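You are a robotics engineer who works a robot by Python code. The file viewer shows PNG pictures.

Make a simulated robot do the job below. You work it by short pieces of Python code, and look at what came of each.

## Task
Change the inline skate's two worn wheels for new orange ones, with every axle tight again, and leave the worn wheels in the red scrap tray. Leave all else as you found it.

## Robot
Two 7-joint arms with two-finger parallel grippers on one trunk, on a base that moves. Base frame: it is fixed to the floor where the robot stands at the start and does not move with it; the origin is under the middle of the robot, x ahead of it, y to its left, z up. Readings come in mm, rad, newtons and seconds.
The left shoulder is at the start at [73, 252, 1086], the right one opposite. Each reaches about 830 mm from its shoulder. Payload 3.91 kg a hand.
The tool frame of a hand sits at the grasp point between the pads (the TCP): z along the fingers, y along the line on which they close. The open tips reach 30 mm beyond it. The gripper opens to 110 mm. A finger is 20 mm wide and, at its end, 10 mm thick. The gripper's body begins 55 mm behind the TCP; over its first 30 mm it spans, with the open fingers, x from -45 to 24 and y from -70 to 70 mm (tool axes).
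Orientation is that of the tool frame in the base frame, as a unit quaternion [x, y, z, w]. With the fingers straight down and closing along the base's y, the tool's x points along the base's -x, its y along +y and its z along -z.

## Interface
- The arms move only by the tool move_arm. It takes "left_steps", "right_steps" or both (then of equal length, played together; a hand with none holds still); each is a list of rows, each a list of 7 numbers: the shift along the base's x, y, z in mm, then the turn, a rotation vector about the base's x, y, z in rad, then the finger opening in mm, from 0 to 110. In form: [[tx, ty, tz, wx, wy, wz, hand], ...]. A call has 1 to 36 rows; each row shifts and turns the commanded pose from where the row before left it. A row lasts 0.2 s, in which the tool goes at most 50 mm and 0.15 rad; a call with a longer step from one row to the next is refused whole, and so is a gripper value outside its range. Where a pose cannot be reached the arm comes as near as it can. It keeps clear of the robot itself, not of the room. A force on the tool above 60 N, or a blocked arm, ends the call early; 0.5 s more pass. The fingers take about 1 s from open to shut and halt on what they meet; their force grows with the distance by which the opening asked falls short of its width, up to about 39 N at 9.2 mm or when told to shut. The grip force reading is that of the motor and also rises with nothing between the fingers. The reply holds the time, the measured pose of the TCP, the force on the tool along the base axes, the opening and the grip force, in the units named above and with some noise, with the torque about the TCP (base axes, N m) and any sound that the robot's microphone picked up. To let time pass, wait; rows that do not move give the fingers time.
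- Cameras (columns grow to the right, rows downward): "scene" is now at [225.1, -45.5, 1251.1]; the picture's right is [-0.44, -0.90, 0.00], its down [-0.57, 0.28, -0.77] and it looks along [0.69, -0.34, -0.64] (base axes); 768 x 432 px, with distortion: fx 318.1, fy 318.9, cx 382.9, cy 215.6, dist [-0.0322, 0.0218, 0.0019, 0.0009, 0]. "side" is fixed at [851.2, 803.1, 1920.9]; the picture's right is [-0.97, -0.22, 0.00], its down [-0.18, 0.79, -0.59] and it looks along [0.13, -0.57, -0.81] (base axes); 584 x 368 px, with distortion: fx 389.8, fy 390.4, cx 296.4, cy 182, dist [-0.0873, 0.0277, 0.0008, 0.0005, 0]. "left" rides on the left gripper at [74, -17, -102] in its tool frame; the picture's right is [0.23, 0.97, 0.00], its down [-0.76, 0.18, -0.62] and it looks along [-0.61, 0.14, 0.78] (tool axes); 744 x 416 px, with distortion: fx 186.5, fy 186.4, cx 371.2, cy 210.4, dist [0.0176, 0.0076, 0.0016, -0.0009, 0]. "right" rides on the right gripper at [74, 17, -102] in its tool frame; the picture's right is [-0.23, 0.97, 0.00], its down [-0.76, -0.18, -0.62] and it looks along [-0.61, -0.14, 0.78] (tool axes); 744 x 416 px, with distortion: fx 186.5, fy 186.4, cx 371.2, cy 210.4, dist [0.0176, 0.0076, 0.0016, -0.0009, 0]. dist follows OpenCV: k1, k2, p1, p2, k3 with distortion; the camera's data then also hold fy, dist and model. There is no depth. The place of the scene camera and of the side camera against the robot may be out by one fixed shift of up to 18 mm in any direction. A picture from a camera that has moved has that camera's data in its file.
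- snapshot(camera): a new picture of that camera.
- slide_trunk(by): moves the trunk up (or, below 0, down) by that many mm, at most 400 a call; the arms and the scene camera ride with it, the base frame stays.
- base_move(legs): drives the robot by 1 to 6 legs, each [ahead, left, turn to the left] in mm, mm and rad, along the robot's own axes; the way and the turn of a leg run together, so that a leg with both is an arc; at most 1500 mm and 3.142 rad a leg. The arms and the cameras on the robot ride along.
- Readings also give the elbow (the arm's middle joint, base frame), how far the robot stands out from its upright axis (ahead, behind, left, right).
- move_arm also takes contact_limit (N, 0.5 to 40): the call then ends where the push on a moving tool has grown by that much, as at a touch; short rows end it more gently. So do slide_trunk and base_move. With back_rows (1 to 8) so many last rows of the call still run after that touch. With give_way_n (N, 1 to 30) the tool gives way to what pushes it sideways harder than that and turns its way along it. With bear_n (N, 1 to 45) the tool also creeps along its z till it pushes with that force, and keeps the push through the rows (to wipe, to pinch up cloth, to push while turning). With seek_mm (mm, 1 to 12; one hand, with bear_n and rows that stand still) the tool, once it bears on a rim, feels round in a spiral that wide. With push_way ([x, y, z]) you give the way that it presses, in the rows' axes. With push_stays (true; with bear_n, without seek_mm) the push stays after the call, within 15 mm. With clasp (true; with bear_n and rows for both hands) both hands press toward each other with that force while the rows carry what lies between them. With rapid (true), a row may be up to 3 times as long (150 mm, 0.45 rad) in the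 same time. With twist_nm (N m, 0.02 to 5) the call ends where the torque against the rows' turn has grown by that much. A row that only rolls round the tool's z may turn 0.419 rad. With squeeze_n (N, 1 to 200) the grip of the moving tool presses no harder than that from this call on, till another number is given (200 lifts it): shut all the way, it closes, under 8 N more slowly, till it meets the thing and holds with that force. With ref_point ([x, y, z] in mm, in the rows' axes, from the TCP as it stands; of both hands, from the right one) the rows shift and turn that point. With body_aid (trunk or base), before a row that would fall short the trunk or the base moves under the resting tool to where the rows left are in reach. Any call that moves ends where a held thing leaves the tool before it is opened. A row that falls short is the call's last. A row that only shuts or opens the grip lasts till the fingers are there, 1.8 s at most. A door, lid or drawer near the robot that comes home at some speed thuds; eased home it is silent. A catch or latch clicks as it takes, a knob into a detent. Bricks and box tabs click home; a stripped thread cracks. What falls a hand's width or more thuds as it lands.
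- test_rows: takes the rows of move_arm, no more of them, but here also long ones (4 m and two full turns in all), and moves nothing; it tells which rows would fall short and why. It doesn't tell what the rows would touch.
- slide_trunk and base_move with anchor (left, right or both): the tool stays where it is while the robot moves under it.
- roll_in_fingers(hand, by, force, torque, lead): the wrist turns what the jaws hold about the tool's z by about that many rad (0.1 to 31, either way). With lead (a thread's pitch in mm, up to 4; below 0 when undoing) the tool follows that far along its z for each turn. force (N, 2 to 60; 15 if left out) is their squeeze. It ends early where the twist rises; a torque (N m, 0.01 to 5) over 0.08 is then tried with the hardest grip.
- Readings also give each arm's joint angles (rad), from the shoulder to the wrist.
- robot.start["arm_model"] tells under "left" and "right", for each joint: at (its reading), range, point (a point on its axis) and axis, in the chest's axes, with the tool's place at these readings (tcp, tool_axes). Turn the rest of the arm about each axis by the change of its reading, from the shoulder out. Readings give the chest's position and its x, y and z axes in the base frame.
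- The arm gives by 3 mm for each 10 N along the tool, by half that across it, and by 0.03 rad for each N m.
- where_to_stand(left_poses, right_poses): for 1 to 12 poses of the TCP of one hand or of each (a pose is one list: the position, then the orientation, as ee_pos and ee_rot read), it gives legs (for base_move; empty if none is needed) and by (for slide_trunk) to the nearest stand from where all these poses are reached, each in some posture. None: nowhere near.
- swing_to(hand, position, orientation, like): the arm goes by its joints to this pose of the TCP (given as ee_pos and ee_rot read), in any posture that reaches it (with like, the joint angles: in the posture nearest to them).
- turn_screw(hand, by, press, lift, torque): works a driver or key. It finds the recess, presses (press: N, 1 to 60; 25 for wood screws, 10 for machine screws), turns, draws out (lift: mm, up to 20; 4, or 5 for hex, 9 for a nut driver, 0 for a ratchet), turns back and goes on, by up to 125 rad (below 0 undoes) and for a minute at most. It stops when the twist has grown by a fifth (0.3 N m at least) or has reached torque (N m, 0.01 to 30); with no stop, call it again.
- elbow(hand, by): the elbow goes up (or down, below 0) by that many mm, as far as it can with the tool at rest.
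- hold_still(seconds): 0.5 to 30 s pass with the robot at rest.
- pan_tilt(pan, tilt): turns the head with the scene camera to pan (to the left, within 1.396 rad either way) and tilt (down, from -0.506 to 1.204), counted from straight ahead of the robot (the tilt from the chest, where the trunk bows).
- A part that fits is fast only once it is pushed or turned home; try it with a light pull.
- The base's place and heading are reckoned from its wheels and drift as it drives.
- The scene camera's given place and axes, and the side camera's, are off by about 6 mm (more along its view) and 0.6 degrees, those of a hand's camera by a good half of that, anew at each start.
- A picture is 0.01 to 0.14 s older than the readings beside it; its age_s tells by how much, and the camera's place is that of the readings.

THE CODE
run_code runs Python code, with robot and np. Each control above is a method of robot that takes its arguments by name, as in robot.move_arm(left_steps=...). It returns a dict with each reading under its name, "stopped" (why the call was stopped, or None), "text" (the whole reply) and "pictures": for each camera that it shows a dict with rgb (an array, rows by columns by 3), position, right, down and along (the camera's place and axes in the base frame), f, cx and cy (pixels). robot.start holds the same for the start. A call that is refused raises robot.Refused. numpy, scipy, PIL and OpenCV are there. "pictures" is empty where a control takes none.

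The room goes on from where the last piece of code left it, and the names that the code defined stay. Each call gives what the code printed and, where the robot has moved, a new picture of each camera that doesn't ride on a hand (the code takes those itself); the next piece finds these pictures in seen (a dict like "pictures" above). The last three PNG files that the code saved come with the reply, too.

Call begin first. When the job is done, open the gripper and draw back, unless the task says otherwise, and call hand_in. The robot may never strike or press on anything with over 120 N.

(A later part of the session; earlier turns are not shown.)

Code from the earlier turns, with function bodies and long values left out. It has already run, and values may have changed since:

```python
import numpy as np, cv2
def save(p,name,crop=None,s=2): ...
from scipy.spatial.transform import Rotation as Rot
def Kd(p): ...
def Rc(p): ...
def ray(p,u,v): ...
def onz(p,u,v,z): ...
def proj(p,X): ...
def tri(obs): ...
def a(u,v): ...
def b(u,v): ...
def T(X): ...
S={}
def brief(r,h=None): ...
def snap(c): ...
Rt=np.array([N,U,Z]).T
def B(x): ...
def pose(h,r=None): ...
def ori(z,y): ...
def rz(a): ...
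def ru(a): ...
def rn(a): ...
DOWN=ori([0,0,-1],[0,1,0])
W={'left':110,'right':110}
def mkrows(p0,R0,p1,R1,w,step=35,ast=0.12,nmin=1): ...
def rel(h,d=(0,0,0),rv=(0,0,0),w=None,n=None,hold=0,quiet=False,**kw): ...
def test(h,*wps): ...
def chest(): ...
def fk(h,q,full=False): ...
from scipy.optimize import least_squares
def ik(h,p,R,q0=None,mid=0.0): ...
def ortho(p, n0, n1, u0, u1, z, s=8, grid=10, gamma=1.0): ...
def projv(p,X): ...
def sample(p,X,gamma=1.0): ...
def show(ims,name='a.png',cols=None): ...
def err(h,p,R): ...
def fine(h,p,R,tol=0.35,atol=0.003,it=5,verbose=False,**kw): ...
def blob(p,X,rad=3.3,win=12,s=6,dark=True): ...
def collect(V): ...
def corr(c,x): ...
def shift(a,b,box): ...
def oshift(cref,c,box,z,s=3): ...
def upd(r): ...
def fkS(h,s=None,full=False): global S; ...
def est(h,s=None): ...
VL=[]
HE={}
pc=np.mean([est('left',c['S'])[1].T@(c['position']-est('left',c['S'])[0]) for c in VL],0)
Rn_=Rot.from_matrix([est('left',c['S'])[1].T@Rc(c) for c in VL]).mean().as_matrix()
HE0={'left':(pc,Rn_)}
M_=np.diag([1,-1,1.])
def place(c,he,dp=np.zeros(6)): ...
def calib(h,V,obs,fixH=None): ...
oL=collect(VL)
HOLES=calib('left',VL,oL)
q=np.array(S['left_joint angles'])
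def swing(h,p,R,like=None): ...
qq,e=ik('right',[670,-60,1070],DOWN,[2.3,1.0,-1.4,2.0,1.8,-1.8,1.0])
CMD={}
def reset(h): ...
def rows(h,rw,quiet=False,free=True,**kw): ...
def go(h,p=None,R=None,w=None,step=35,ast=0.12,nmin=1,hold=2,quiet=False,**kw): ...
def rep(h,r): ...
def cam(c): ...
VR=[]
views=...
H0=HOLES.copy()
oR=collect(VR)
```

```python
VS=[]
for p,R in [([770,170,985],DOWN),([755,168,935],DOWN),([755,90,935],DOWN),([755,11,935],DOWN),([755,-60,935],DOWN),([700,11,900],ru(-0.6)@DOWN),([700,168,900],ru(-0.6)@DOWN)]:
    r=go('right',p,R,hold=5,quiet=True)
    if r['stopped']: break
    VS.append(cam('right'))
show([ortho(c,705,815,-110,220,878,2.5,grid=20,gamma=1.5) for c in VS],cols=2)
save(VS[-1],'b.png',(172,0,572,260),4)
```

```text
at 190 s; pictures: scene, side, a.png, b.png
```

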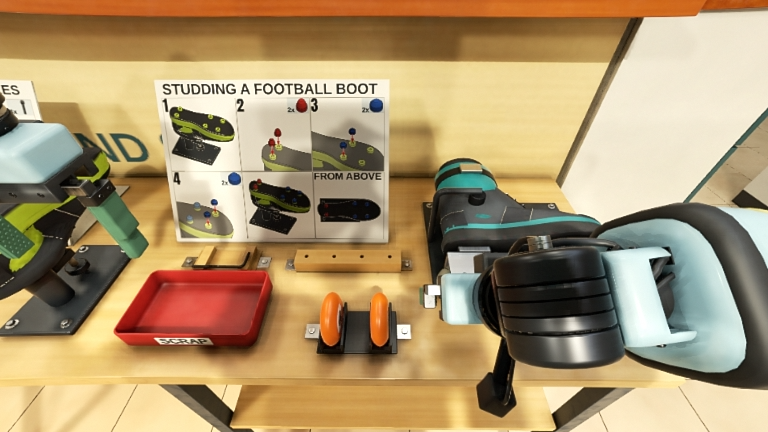

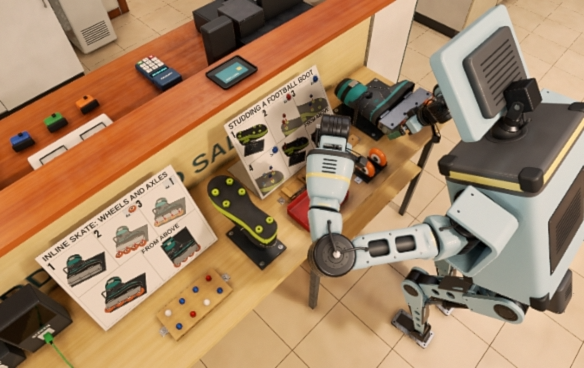

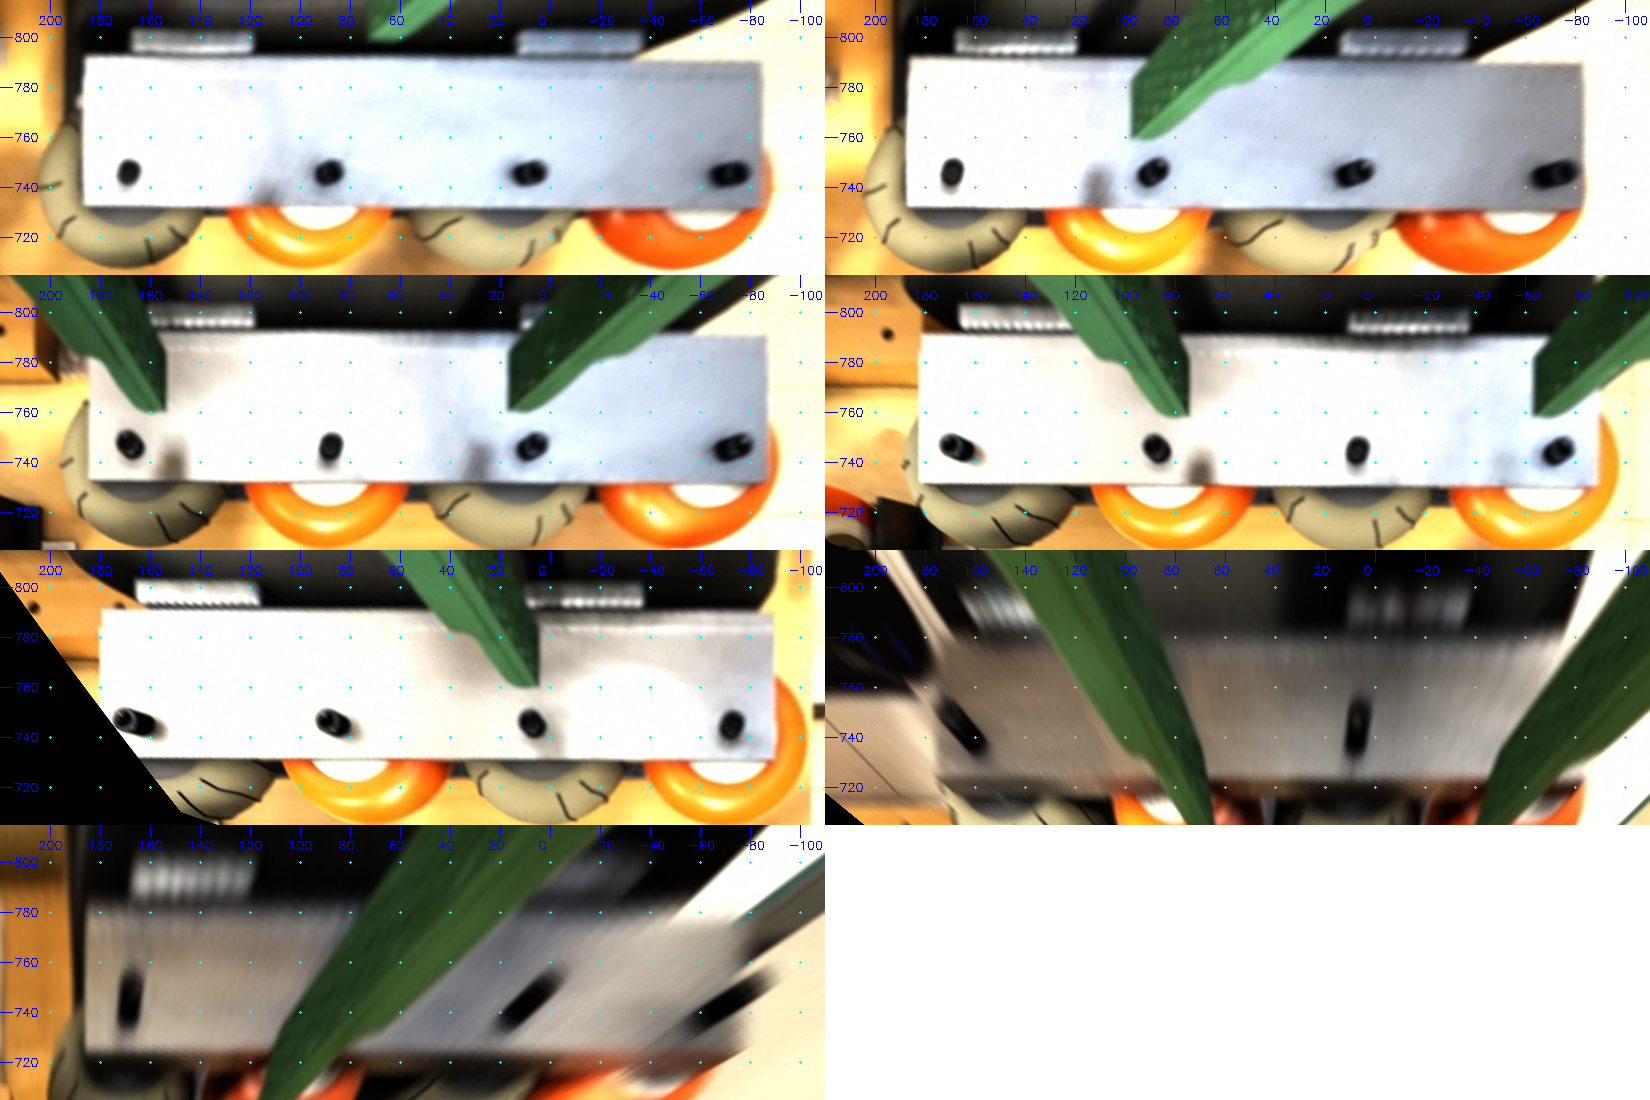

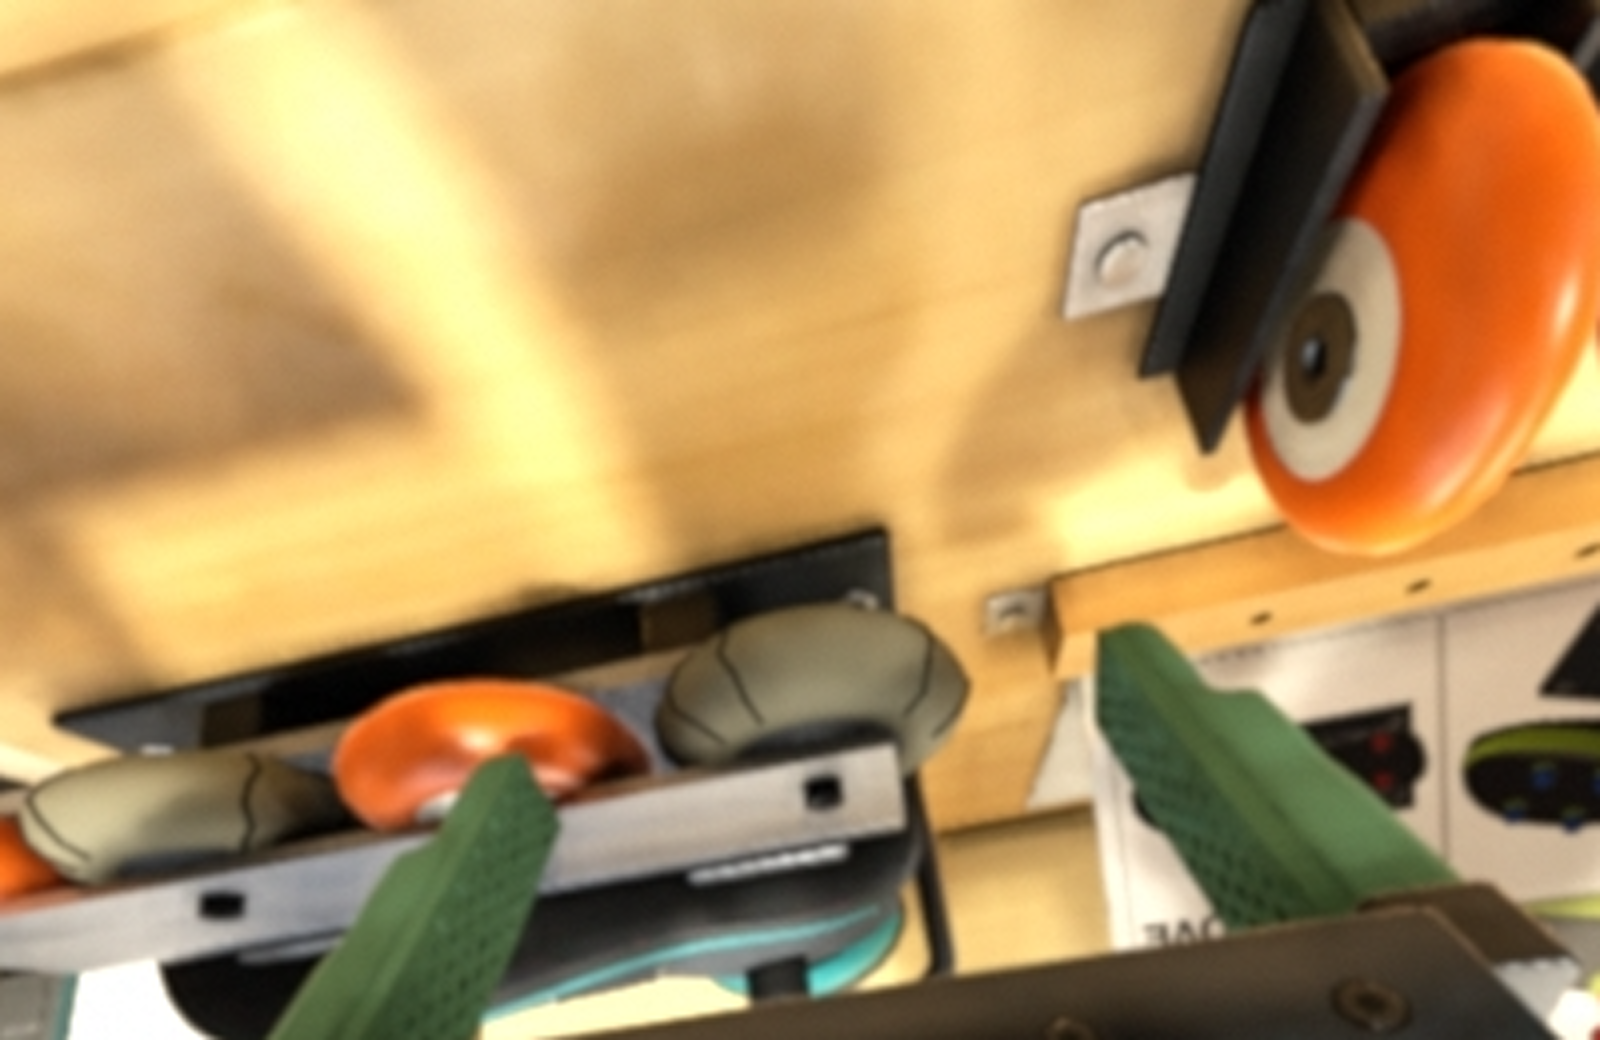

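```python
go('right',[680,100,1000],DOWN,quiet=True);go('right',[660,-60,1030],DOWN)
r=upd(robot.base_move(legs=[[0,-95,0]]));upd(robot.hold_still(seconds=2));print(S['robot x, y, heading'],T([*S['robot x, y, heading'][:2],0]))
reset('left');reset('right')
def refine(cs,X,rad=3.3,dark=True,win=6):
    obs=[]
    for c in cs:
        Y,uv,m=blob(c,X,rad,win=win,dark=dark)
        if m>0.8: obs.append((c,*uv))
    return tri(obs),len(obs)
V=[]
for p,R in [([800,400,980],DOWN),([840,350,900],DOWN),([840,350,900],rz(-1.0)@DOWN),([840,350,900],rz(1.0)@DOWN)]:
    go('left',p,R,hold=4,quiet=True);V.append(cam('left'))
for X in HOLES: print(refine(V,X),X)
KV=[]
for p,R in [([830,560,900],DOWN),([840,575,865],DOWN),([826,585,870],rz(-0.8)@DOWN),([826,585,870],rz(-np.pi/2)@DOWN)]:
    go('left',p,R,hold=4,quiet=True);KV.append(cam('left'))
rep('left',robot.hold_still(seconds=0.5))
show([ortho(c,805,885,510,640,807,6,gamma=.7) for c in KV],cols=2)
```

```text
t194 r p[ 660.2  -59.  1031.4] z[ 0.001  0.001 -1.   ] y[0.001 1.    0.001] F[ 0.3  0.7 -0.3] M[ 0.   -0.02  0.03] w109.6 ff0.0 q[ 2.21  1.21 -1.24  2.09  1.83 -1.92  0.93]  
[313.7, 23.9, -0.559] [253.4 186.5   0. ]
((array([845.1, 422.4, 803.2]), [0.4, 0.4, 0.8, 1.2]), 4) [842.6 422.  807. ]
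((array([844.8, 371.6, 803.1]), [0.7, 0.5, 0.8, 1.1]), 4) [842.3 372.  806.9]
((array([844.5, 320.5, 803.1]), [0.8, 0.6, 0.6, 1.0]), 4) [842. 322. 807.]
((array([844. , 269.6, 803.1]), [1.1, 0.5, 0.7, 1.2]), 4) [841.6 272.1 807. ]
t217 l p[826.7 585.8 868.6] z[-0.002  0.001 -1.   ] y[ 1.    -0.    -0.002] F[-0.   0.4  0.5] M[-0.01  0.01  0.04] w109.6 ff0.1 q[ 1.97  0.95 -1.46  1.42  1.49 -1.56 -1.11]
at 217 s; pictures: scene, side, a.png
```

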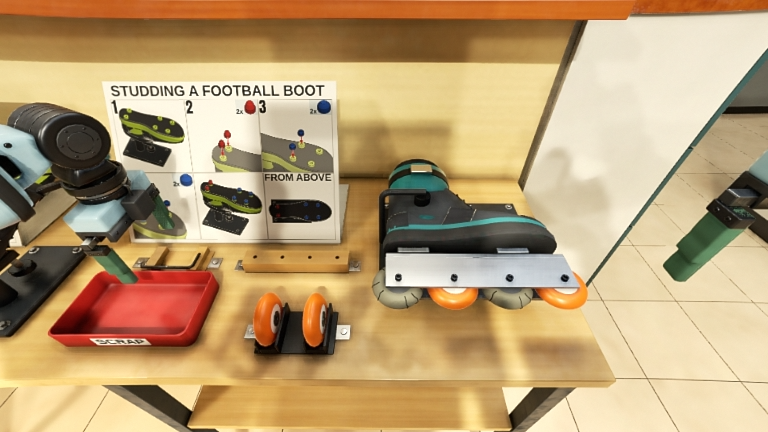

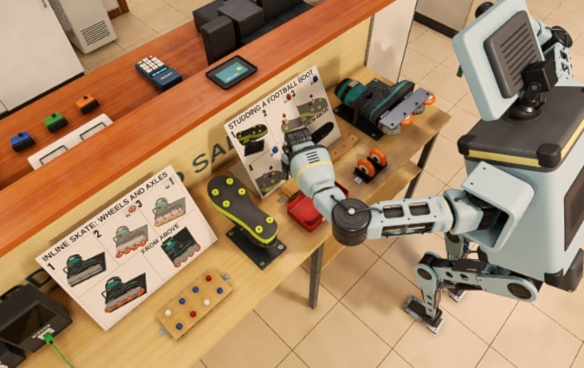

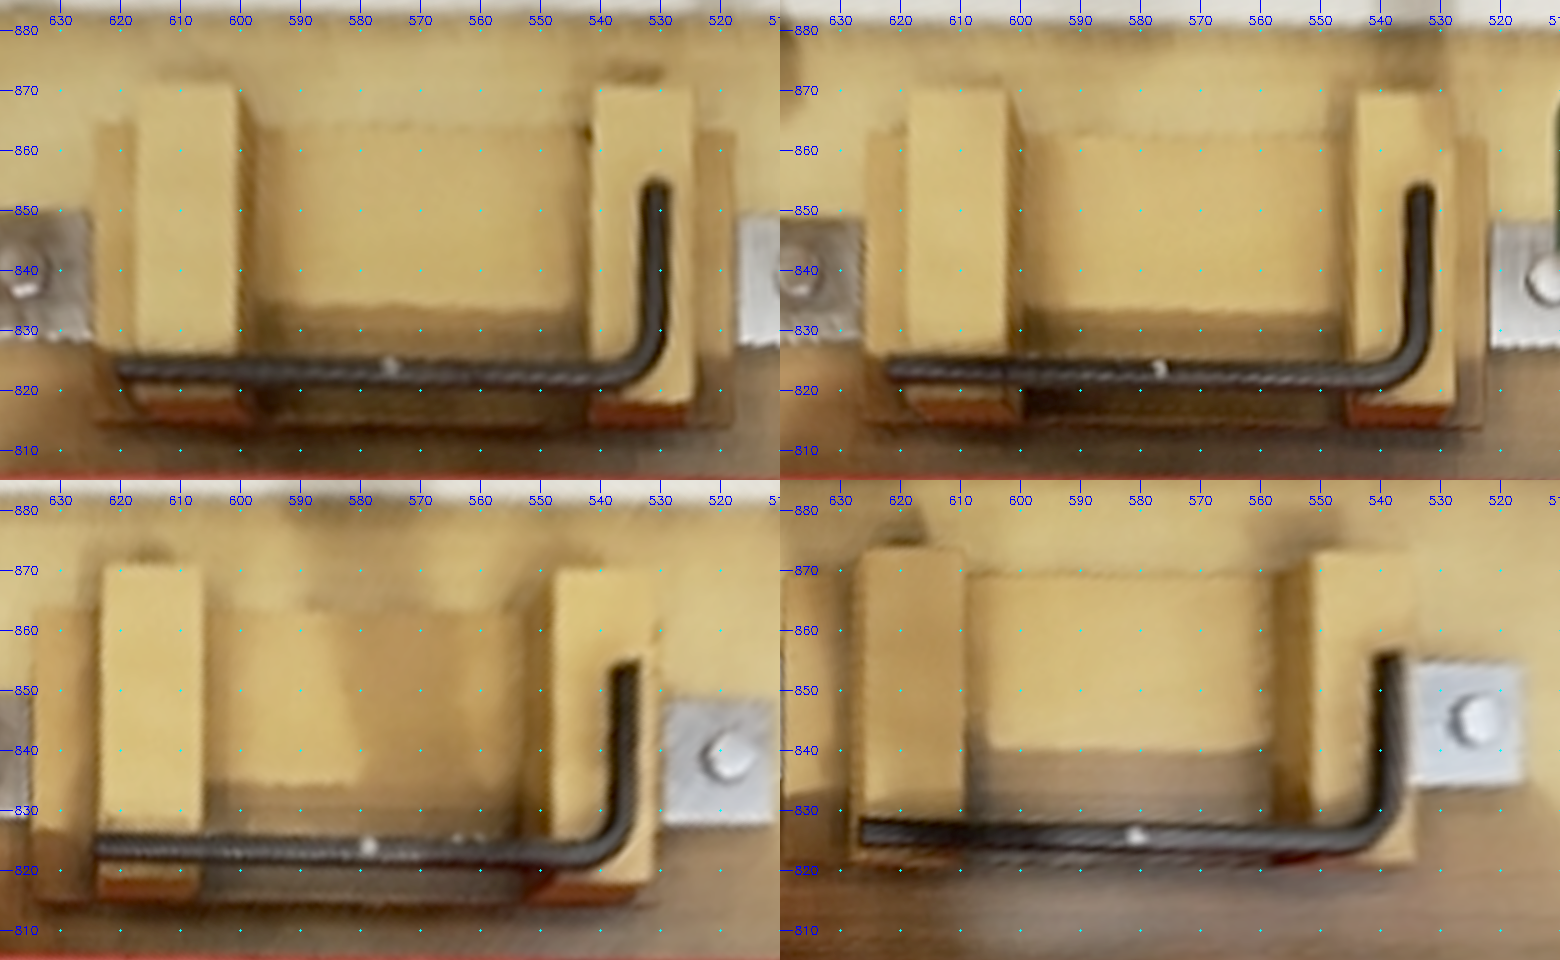

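```python
def plane(p,o,ex,ey,xr,yr,s=6,grid=10,gamma=1.0):
    # picture right = ex, picture down = ey
    xs=xr[0]+(np.arange(int((xr[1]-xr[0])*s))+.5)/s;ys=yr[0]+(np.arange(int((yr[1]-yr[0])*s))+.5)/s
    xx,yy=np.meshgrid(xs,ys);X=np.array(o,float)+xx[...,None]*np.array(ex,float)+yy[...,None]*np.array(ey,float)
    im=sample(p,X,gamma)
    if grid:
        gx=range(int(np.ceil(xr[0]/grid))*grid,int(xr[1]),grid);gy=range(int(np.ceil(yr[0]/grid))*grid,int(yr[1]),grid)
        for y in gy:
            cv2.putText(im,str(y),(2,int((y-yr[0])*s)+4),0,0.4,(0,0,255),1)
            for x in gx: cv2.circle(im,(int((x-xr[0])*s),int((y-yr[0])*s)),1,(0,255,255),-1)
        for x in gx: cv2.putText(im,str(x),(int((x-xr[0])*s)-8,12),0,0.4,(0,0,255),1)
    return im
go('left',[826,585,850],w=14,hold=6);c=cam('left');KV.append(c)
p,R=c['est'];c0=KV[3];p0,R0=c0['est']
show([plane(c,p+10*R[:,0],R[:,1],R[:,2],(-50,50),(-50,50),7,gamma=.7),plane(c0,p0+54.8*R0[:,1],R0[:,0],R0[:,2],(-30,30),(-50,50),7,gamma=.7),plane(c0,p0-54.8*R0[:,1],R0[:,0],R0[:,2],(-30,30),(-50,50),7,gamma=.7)],cols=3)
show([ortho(c,795,875,510,640,798,6,gamma=.7) for c in (KV[0],KV[1],KV[3],KV[4])],'b.png',cols=2)
for X in HOLES: print([np.round(blob(c,X)[0][:2],1).tolist() for c in V])
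```

```text
t218 l p[827.7 585.1 850.3] z[-0.001  0.001 -1.   ] y[ 1.     0.    -0.001] F[1.6 0.1 0.3] M[-0.02  0.01 -0.01] w14.5 ff0.0 q[ 1.93  0.95 -1.46  1.41  1.48 -1.53 -1.11]  
[[843.4, 422.3], [844.1, 420.8], [844.9, 421.9], [843.4, 419.1]]
[[842.9, 372.4], [843.8, 370.9], [844.4, 371.9], [843.1, 369.3]]
[[842.6, 322.3], [843.6, 320.8], [843.9, 321.9], [842.9, 319.3]]
[[842.2, 272.5], [843.1, 270.8], [843.6, 271.8], [842.4, 269.1]]
at 218 s; pictures: scene, side, b.png
```

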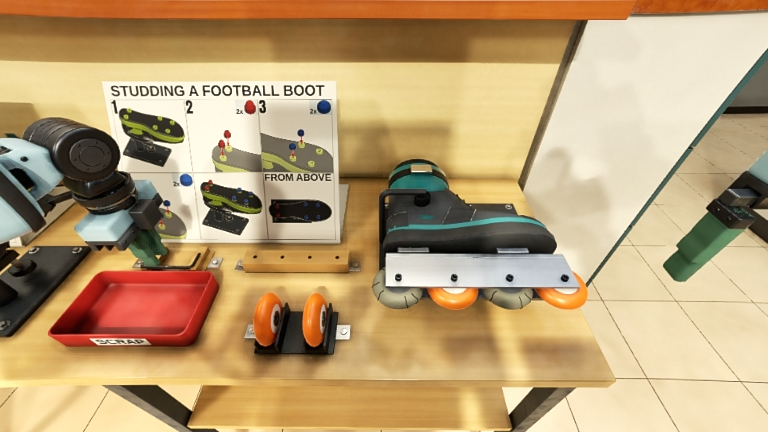

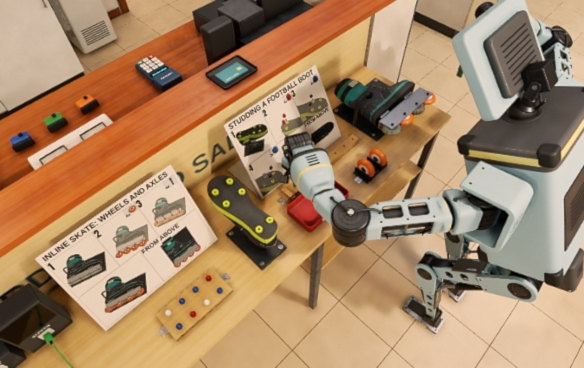

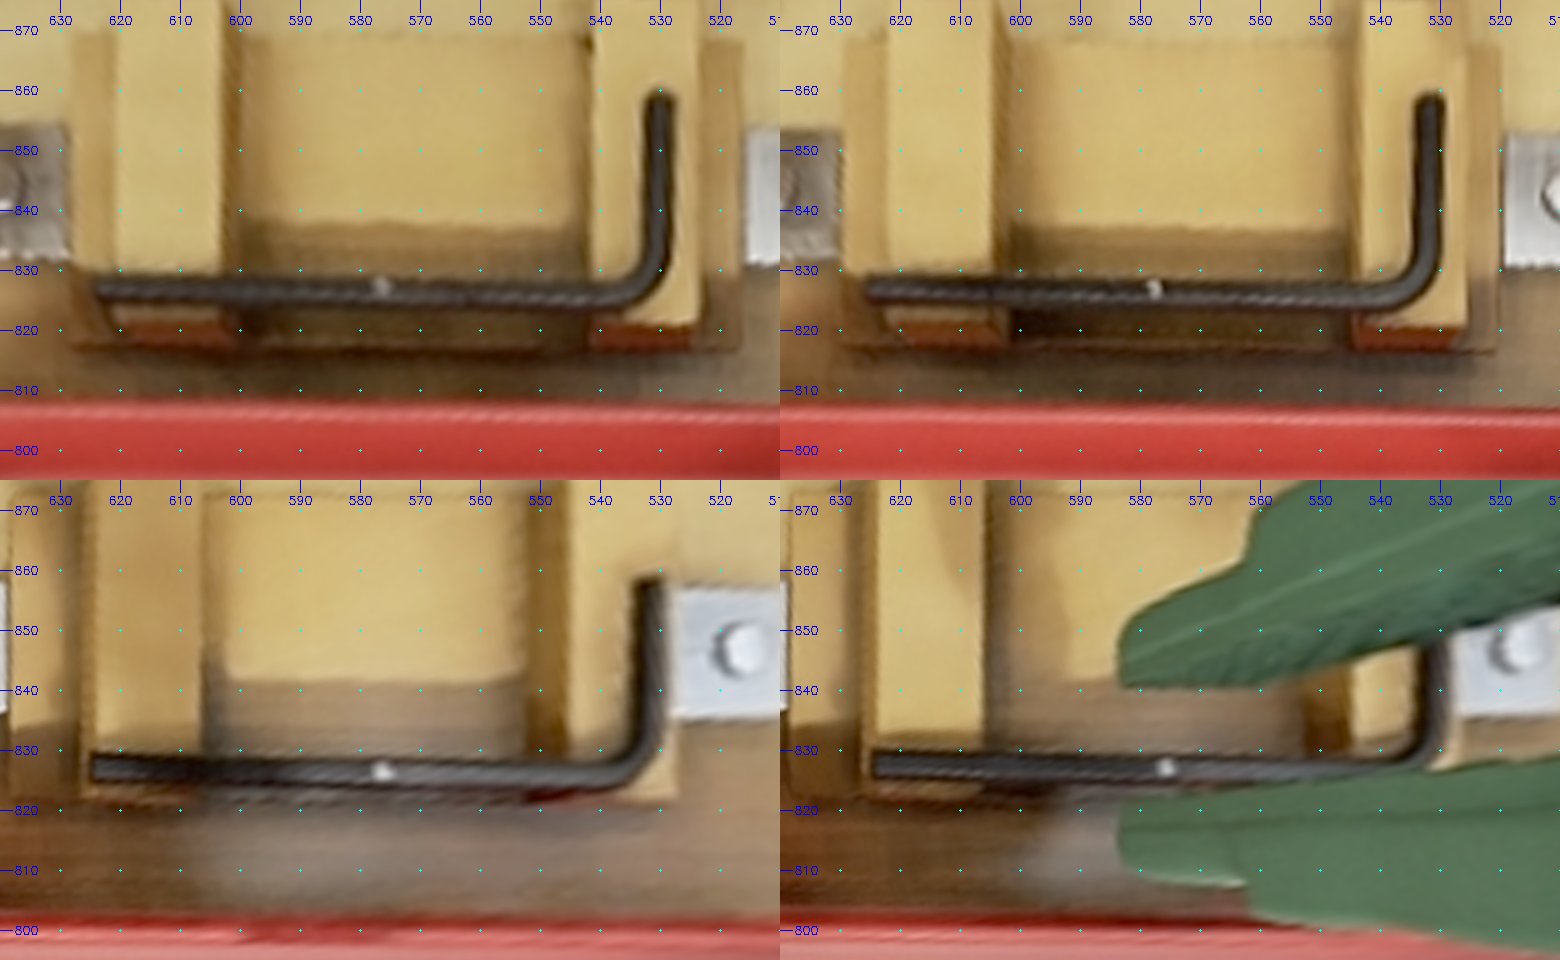

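View /workdir/runs/start0/a.png

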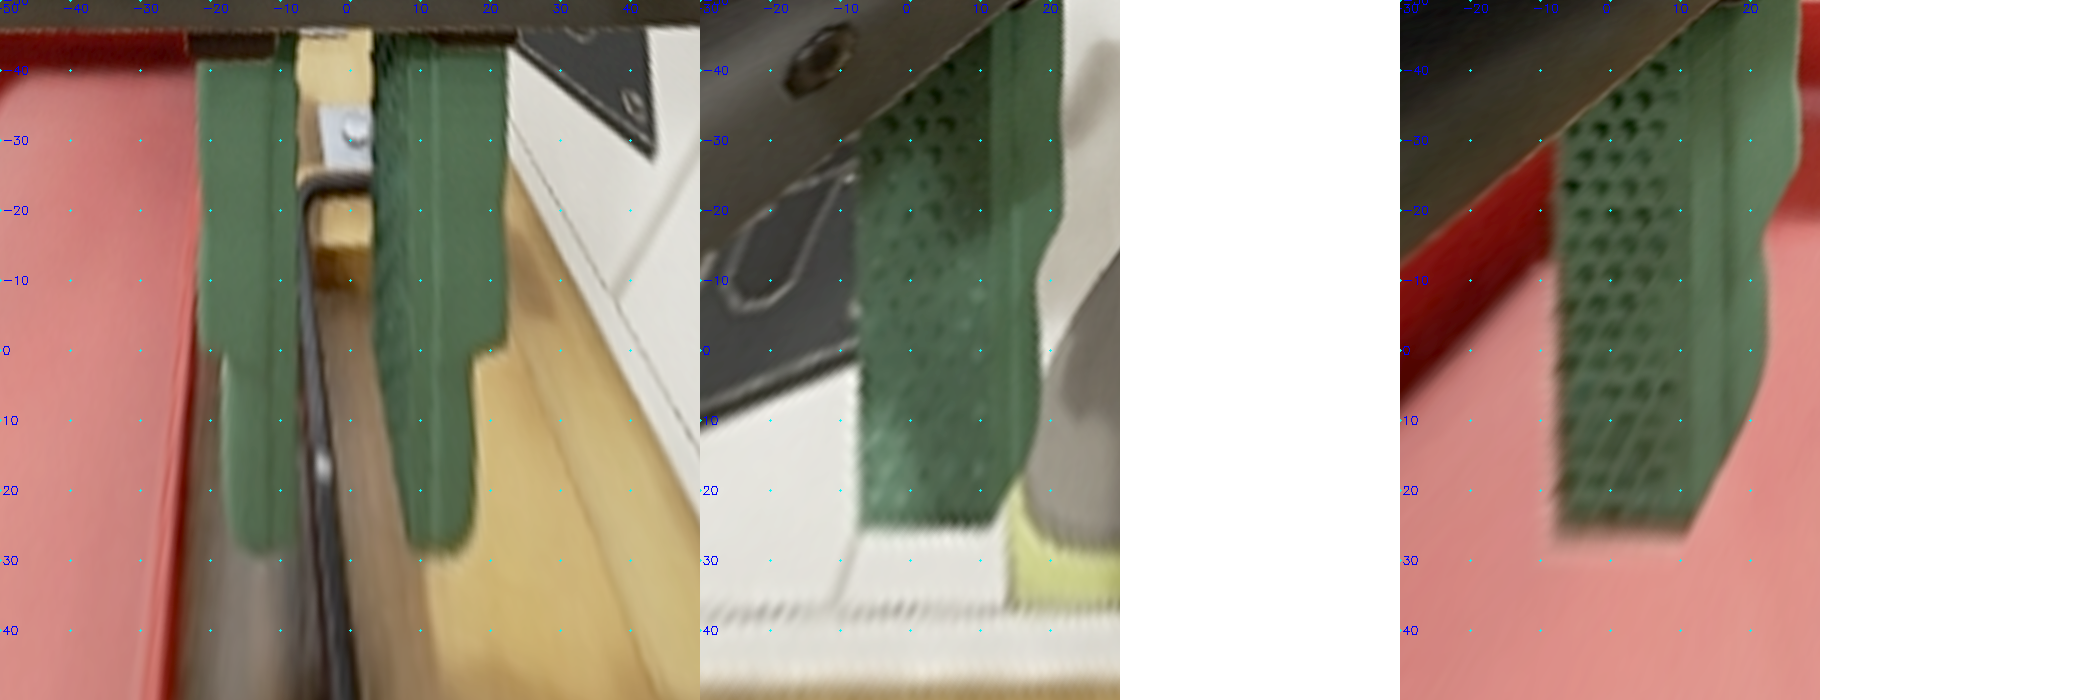

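```python
RK=rz(-np.pi/2-0.007)@DOWN
go('left',[826.3,587,836],RK,w=13,hold=2)
r=go('left',[826.3,587,820],RK,step=4,contact_limit=4)
c=cam('left');p,R=c['est']
show([ortho(c,795,875,510,640,798,7,gamma=.7),plane(c,p+10*R[:,0],R[:,1],R[:,2],(-50,50),(-50,50),7,gamma=.7)])
```

```text
t219 l p[828.  587.5 835.7] z[ 0. -0. -1.] y[ 1.    -0.005  0.   ] F[-0.4  0.8 -1. ] M[0.   0.01 0.  ] w12.7 ff0.1 q[ 1.91  0.95 -1.46  1.4   1.47 -1.5  -1.13]  
t220 l p[826.1 587.3 818.6] z[-0.002  0.    -1.   ] y[ 1.    -0.006 -0.002] F[-0.4 -0.1 -0.3] M[-0.02 -0.04  0.  ] w12.7 ff0.0 q[ 1.88  0.94 -1.47  1.39  1.46 -1.47 -1.13]
at 220 s; pictures: scene, side, a.png
```

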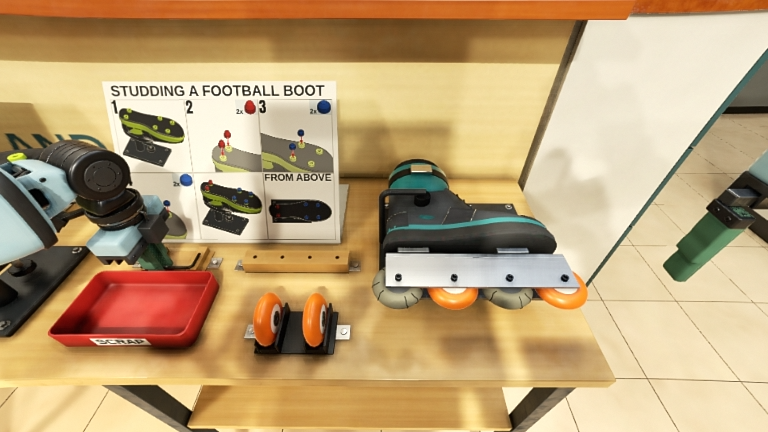

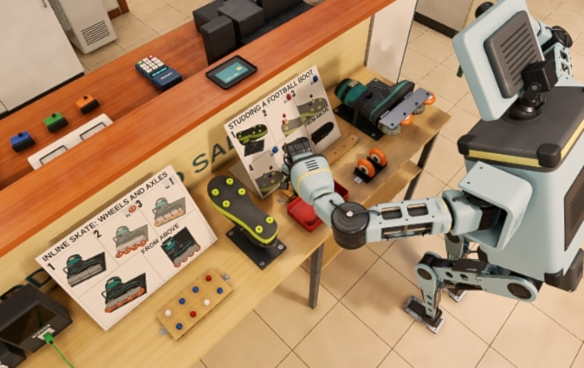

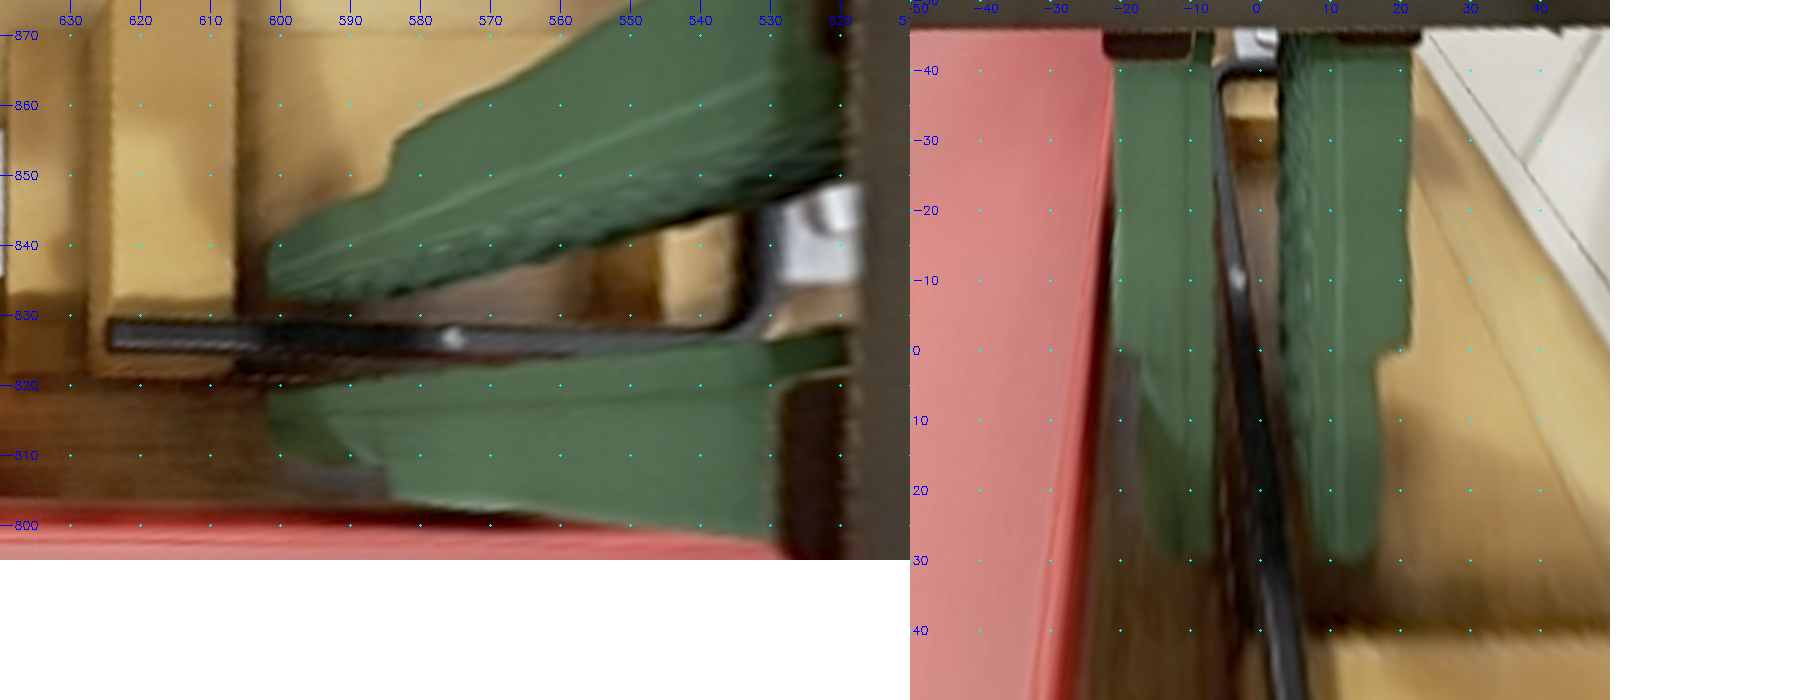

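```python
KEYPICK=(CMD['left'][0].copy(),CMD['left'][1].copy(),est('left'))
rel('left',w=0,hold=4)
cA=cam('left')
rel('left',[0,0,20],n=4,hold=1)
go('left',[790,560,930],RK)
cB=cam('left');p,R=cB['est']
show([plane(c,c['est'][0]+21*c['est'][1][:,2],c['est'][1][:,1],-c['est'][1][:,0],(-45,45),(-50,80),7,gamma=.7) for c in (cA,cB)])
```

```text
t222 l p[826.1 587.3 818.6] z[-0.002  0.    -1.   ] y[ 1.    -0.006 -0.002] F[-0.2  0.1  0.6] M[-0.   -0.04 -0.01] w4.3 ff38.8 q[ 1.88  0.94 -1.47  1.39  1.46 -1.47 -1.13]  
t223 l p[826.2 587.7 839.6] z[-0.001  0.001 -1.   ] y[ 1.    -0.006 -0.001] F[-0.4 -0.5 -0.5] M[-0.02  0.01 -0.04] w4.3 ff39.4 q[ 1.9   0.95 -1.45  1.41  1.46 -1.51 -1.13]  
t224 l p[789.4 560.1 930.2] z[-0.002  0.002 -1.   ] y[ 1.    -0.005 -0.002] F[ 0.5 -0.  -1. ] M[-0.02  0.01  0.03] w4.3 ff39.3 q[ 2.06  1.02 -1.41  1.64  1.55 -1.69 -0.97]
at 224 s; pictures: scene, side, a.png
```

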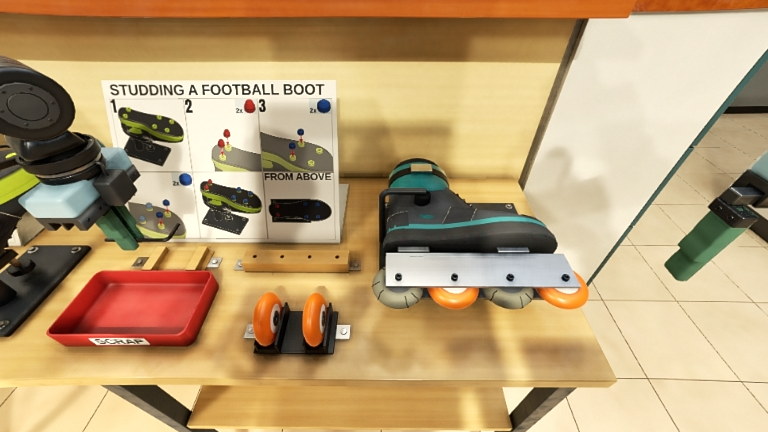

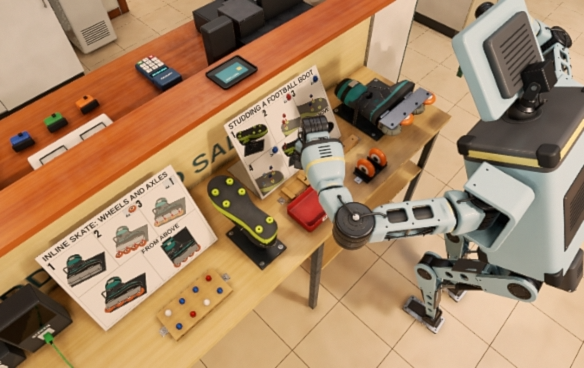

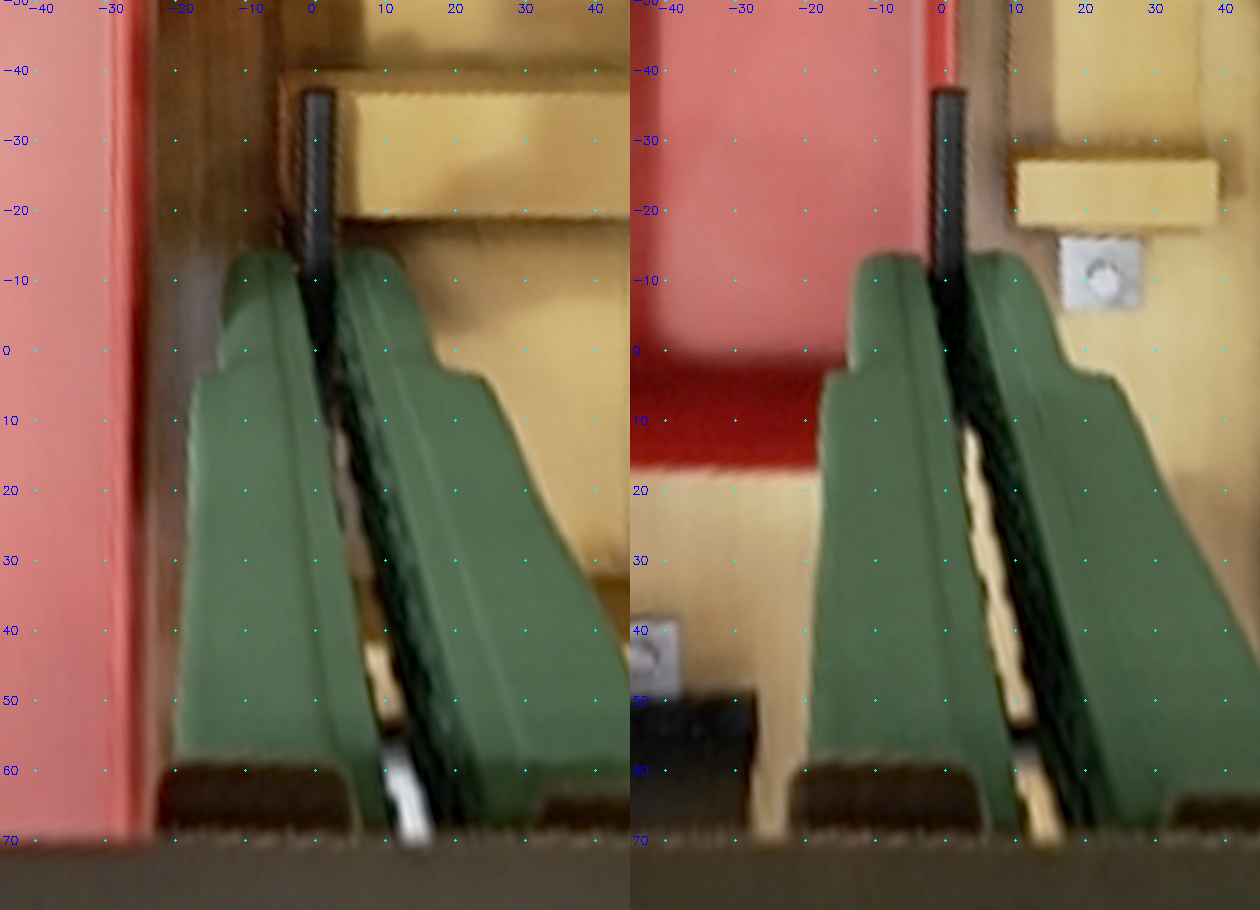

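```python
s2=np.sqrt(.5)
RL_h=ori([0,-s2,-s2],[1,0,0]);RR_h=ori([0,s2,-s2],[0,s2,s2])
print(RL_h[:,0],RR_h[:,0])
pL_h=np.array([720,300,965.])
corner=pL_h+RL_h@np.array([-55.5,0,21])
pR_h=corner-RR_h@np.array([6.5,0,-5]);pre=pR_h-50*RR_h[:,2]
print(corner,pR_h,pre)
test('left',(pL_h,RL_h));test('right',(pre,RR_h),(pR_h,RR_h))
go('left',[740,420,975],rn(-0.4)@RK,quiet=True);go('left',pL_h,RL_h)
go('right',pre-40*RR_h[:,2],RR_h,w=24);go('right',pre,RR_h,hold=4)
cR=cam('right');cS=cam('scene');p,R=cR['est']
show([plane(cR,p,-R[:,0],R[:,2],(-50,60),(-20,150),5,gamma=1),plane(cR,p+6.5*R[:,0],R[:,1],R[:,2],(-50,50),(-20,150),5,gamma=1)]);save(cS,'b.png',(200,60,560,300),4)
```

```text
[ 0.   0.7 -0.7] [-1.  0.  0.]
[720.  245.9 989.4] [726.5 249.4 985.9] [ 726.5  214.1 1021.2]
3 every row is in reach
5 every row is in reach
t227 l p[720.5 301.9 966.1] z[-0.    -0.711 -0.703] y[ 1.    -0.001  0.001] F[0.1 0.2 0.4] M[ 0.01 -0.02 -0.01] w4.3 ff38.9 q[ 1.85  0.91 -1.23  2.    1.89 -1.08 -0.58]  
t230 r p[ 728.2  184.7 1048.9] z[ 0.002  0.707 -0.707] y[0.004 0.707 0.707] F[ 0.8  1.1 -0.8] M[-0.04 -0.03  0.04] w23.9 ff0.0 q[ 2.03  0.56 -1.18  1.87  1.82 -1.16  1.29]  
t231 r p[ 725.8  214.7 1020.3] z[ 0.002  0.707 -0.707] y[0.005 0.707 0.707] F[-0.6 -1.1 -1. ] M[-0.03  0.04  0.01] w23.9 ff0.0 q[ 2.    0.5  -1.23  1.86  1.74 -1.11  1.33]
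at 231 s; pictures: scene, side, a.png, b.png
```

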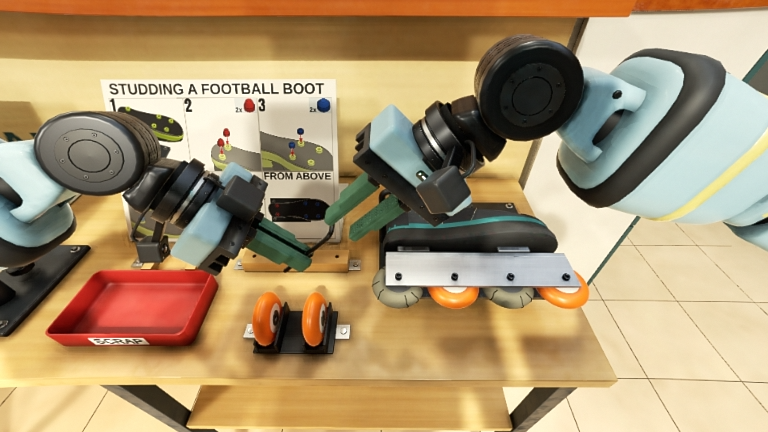

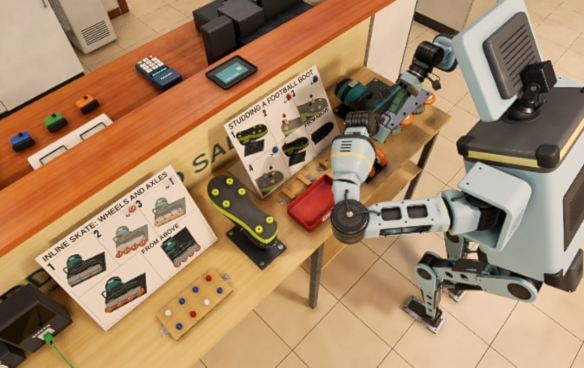

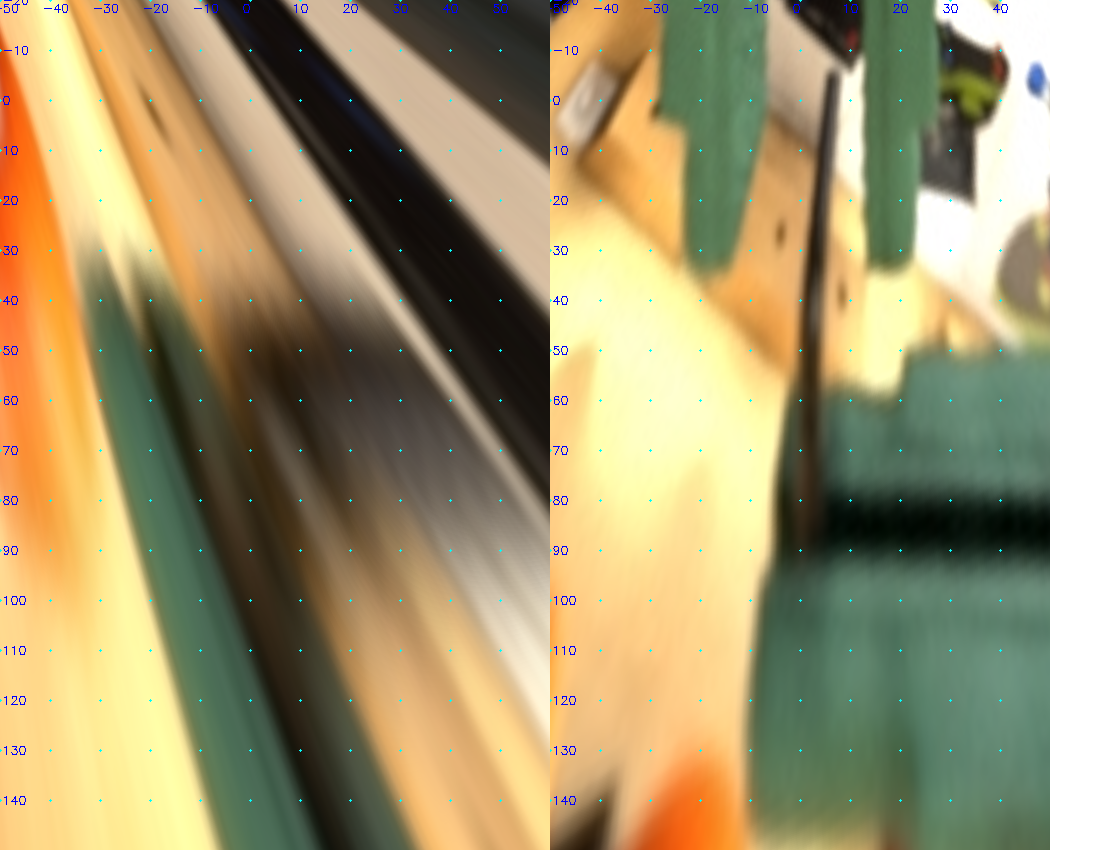

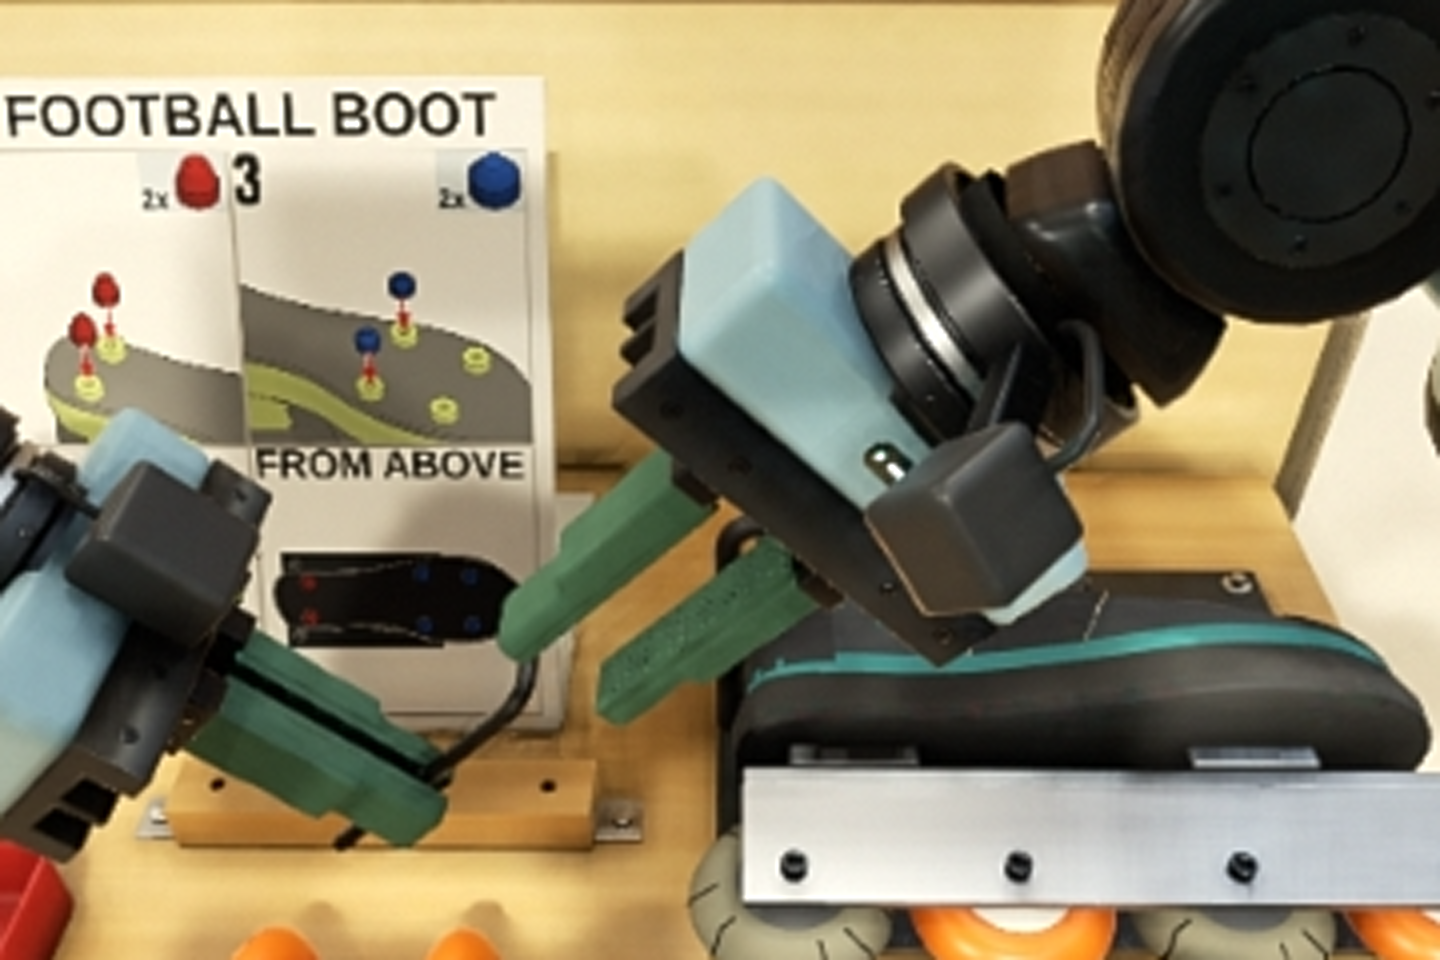

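```python
pR2=pR_h+2*RR_h[:,1]
go('right',pR2,RR_h,step=6,contact_limit=4)
cR=cam('right');cS=cam('scene');p,R=cR['est']
show([plane(cR,p+6.5*R[:,0],R[:,1],R[:,2],(-40,40),(-50,100),6,gamma=1)]);save(cS,'b.png',(260,170,400,290),8)
pL,RL=est('left')
for k in([37.5,0,21],[-55.5,0,21],[-55.5,33,21]): print(R.T@(pL+RL@np.array(k)-p))
```

```text
t233 r p[726.7 251.7 987.7] z[-0.002  0.707 -0.708] y[-0.001  0.708  0.707] F[0.4 0.3 0. ] M[-0.01  0.   -0.02] w23.9 ff0.0 q[ 1.95  0.41 -1.28  1.81  1.65 -1.06  1.35]  
[ 5.4 -1.8 88.5]
[ 5.7 -1.5 -4.5]
[-27.3  -1.6  -4.6]
at 233 s; pictures: scene, side, a.png, b.png
```

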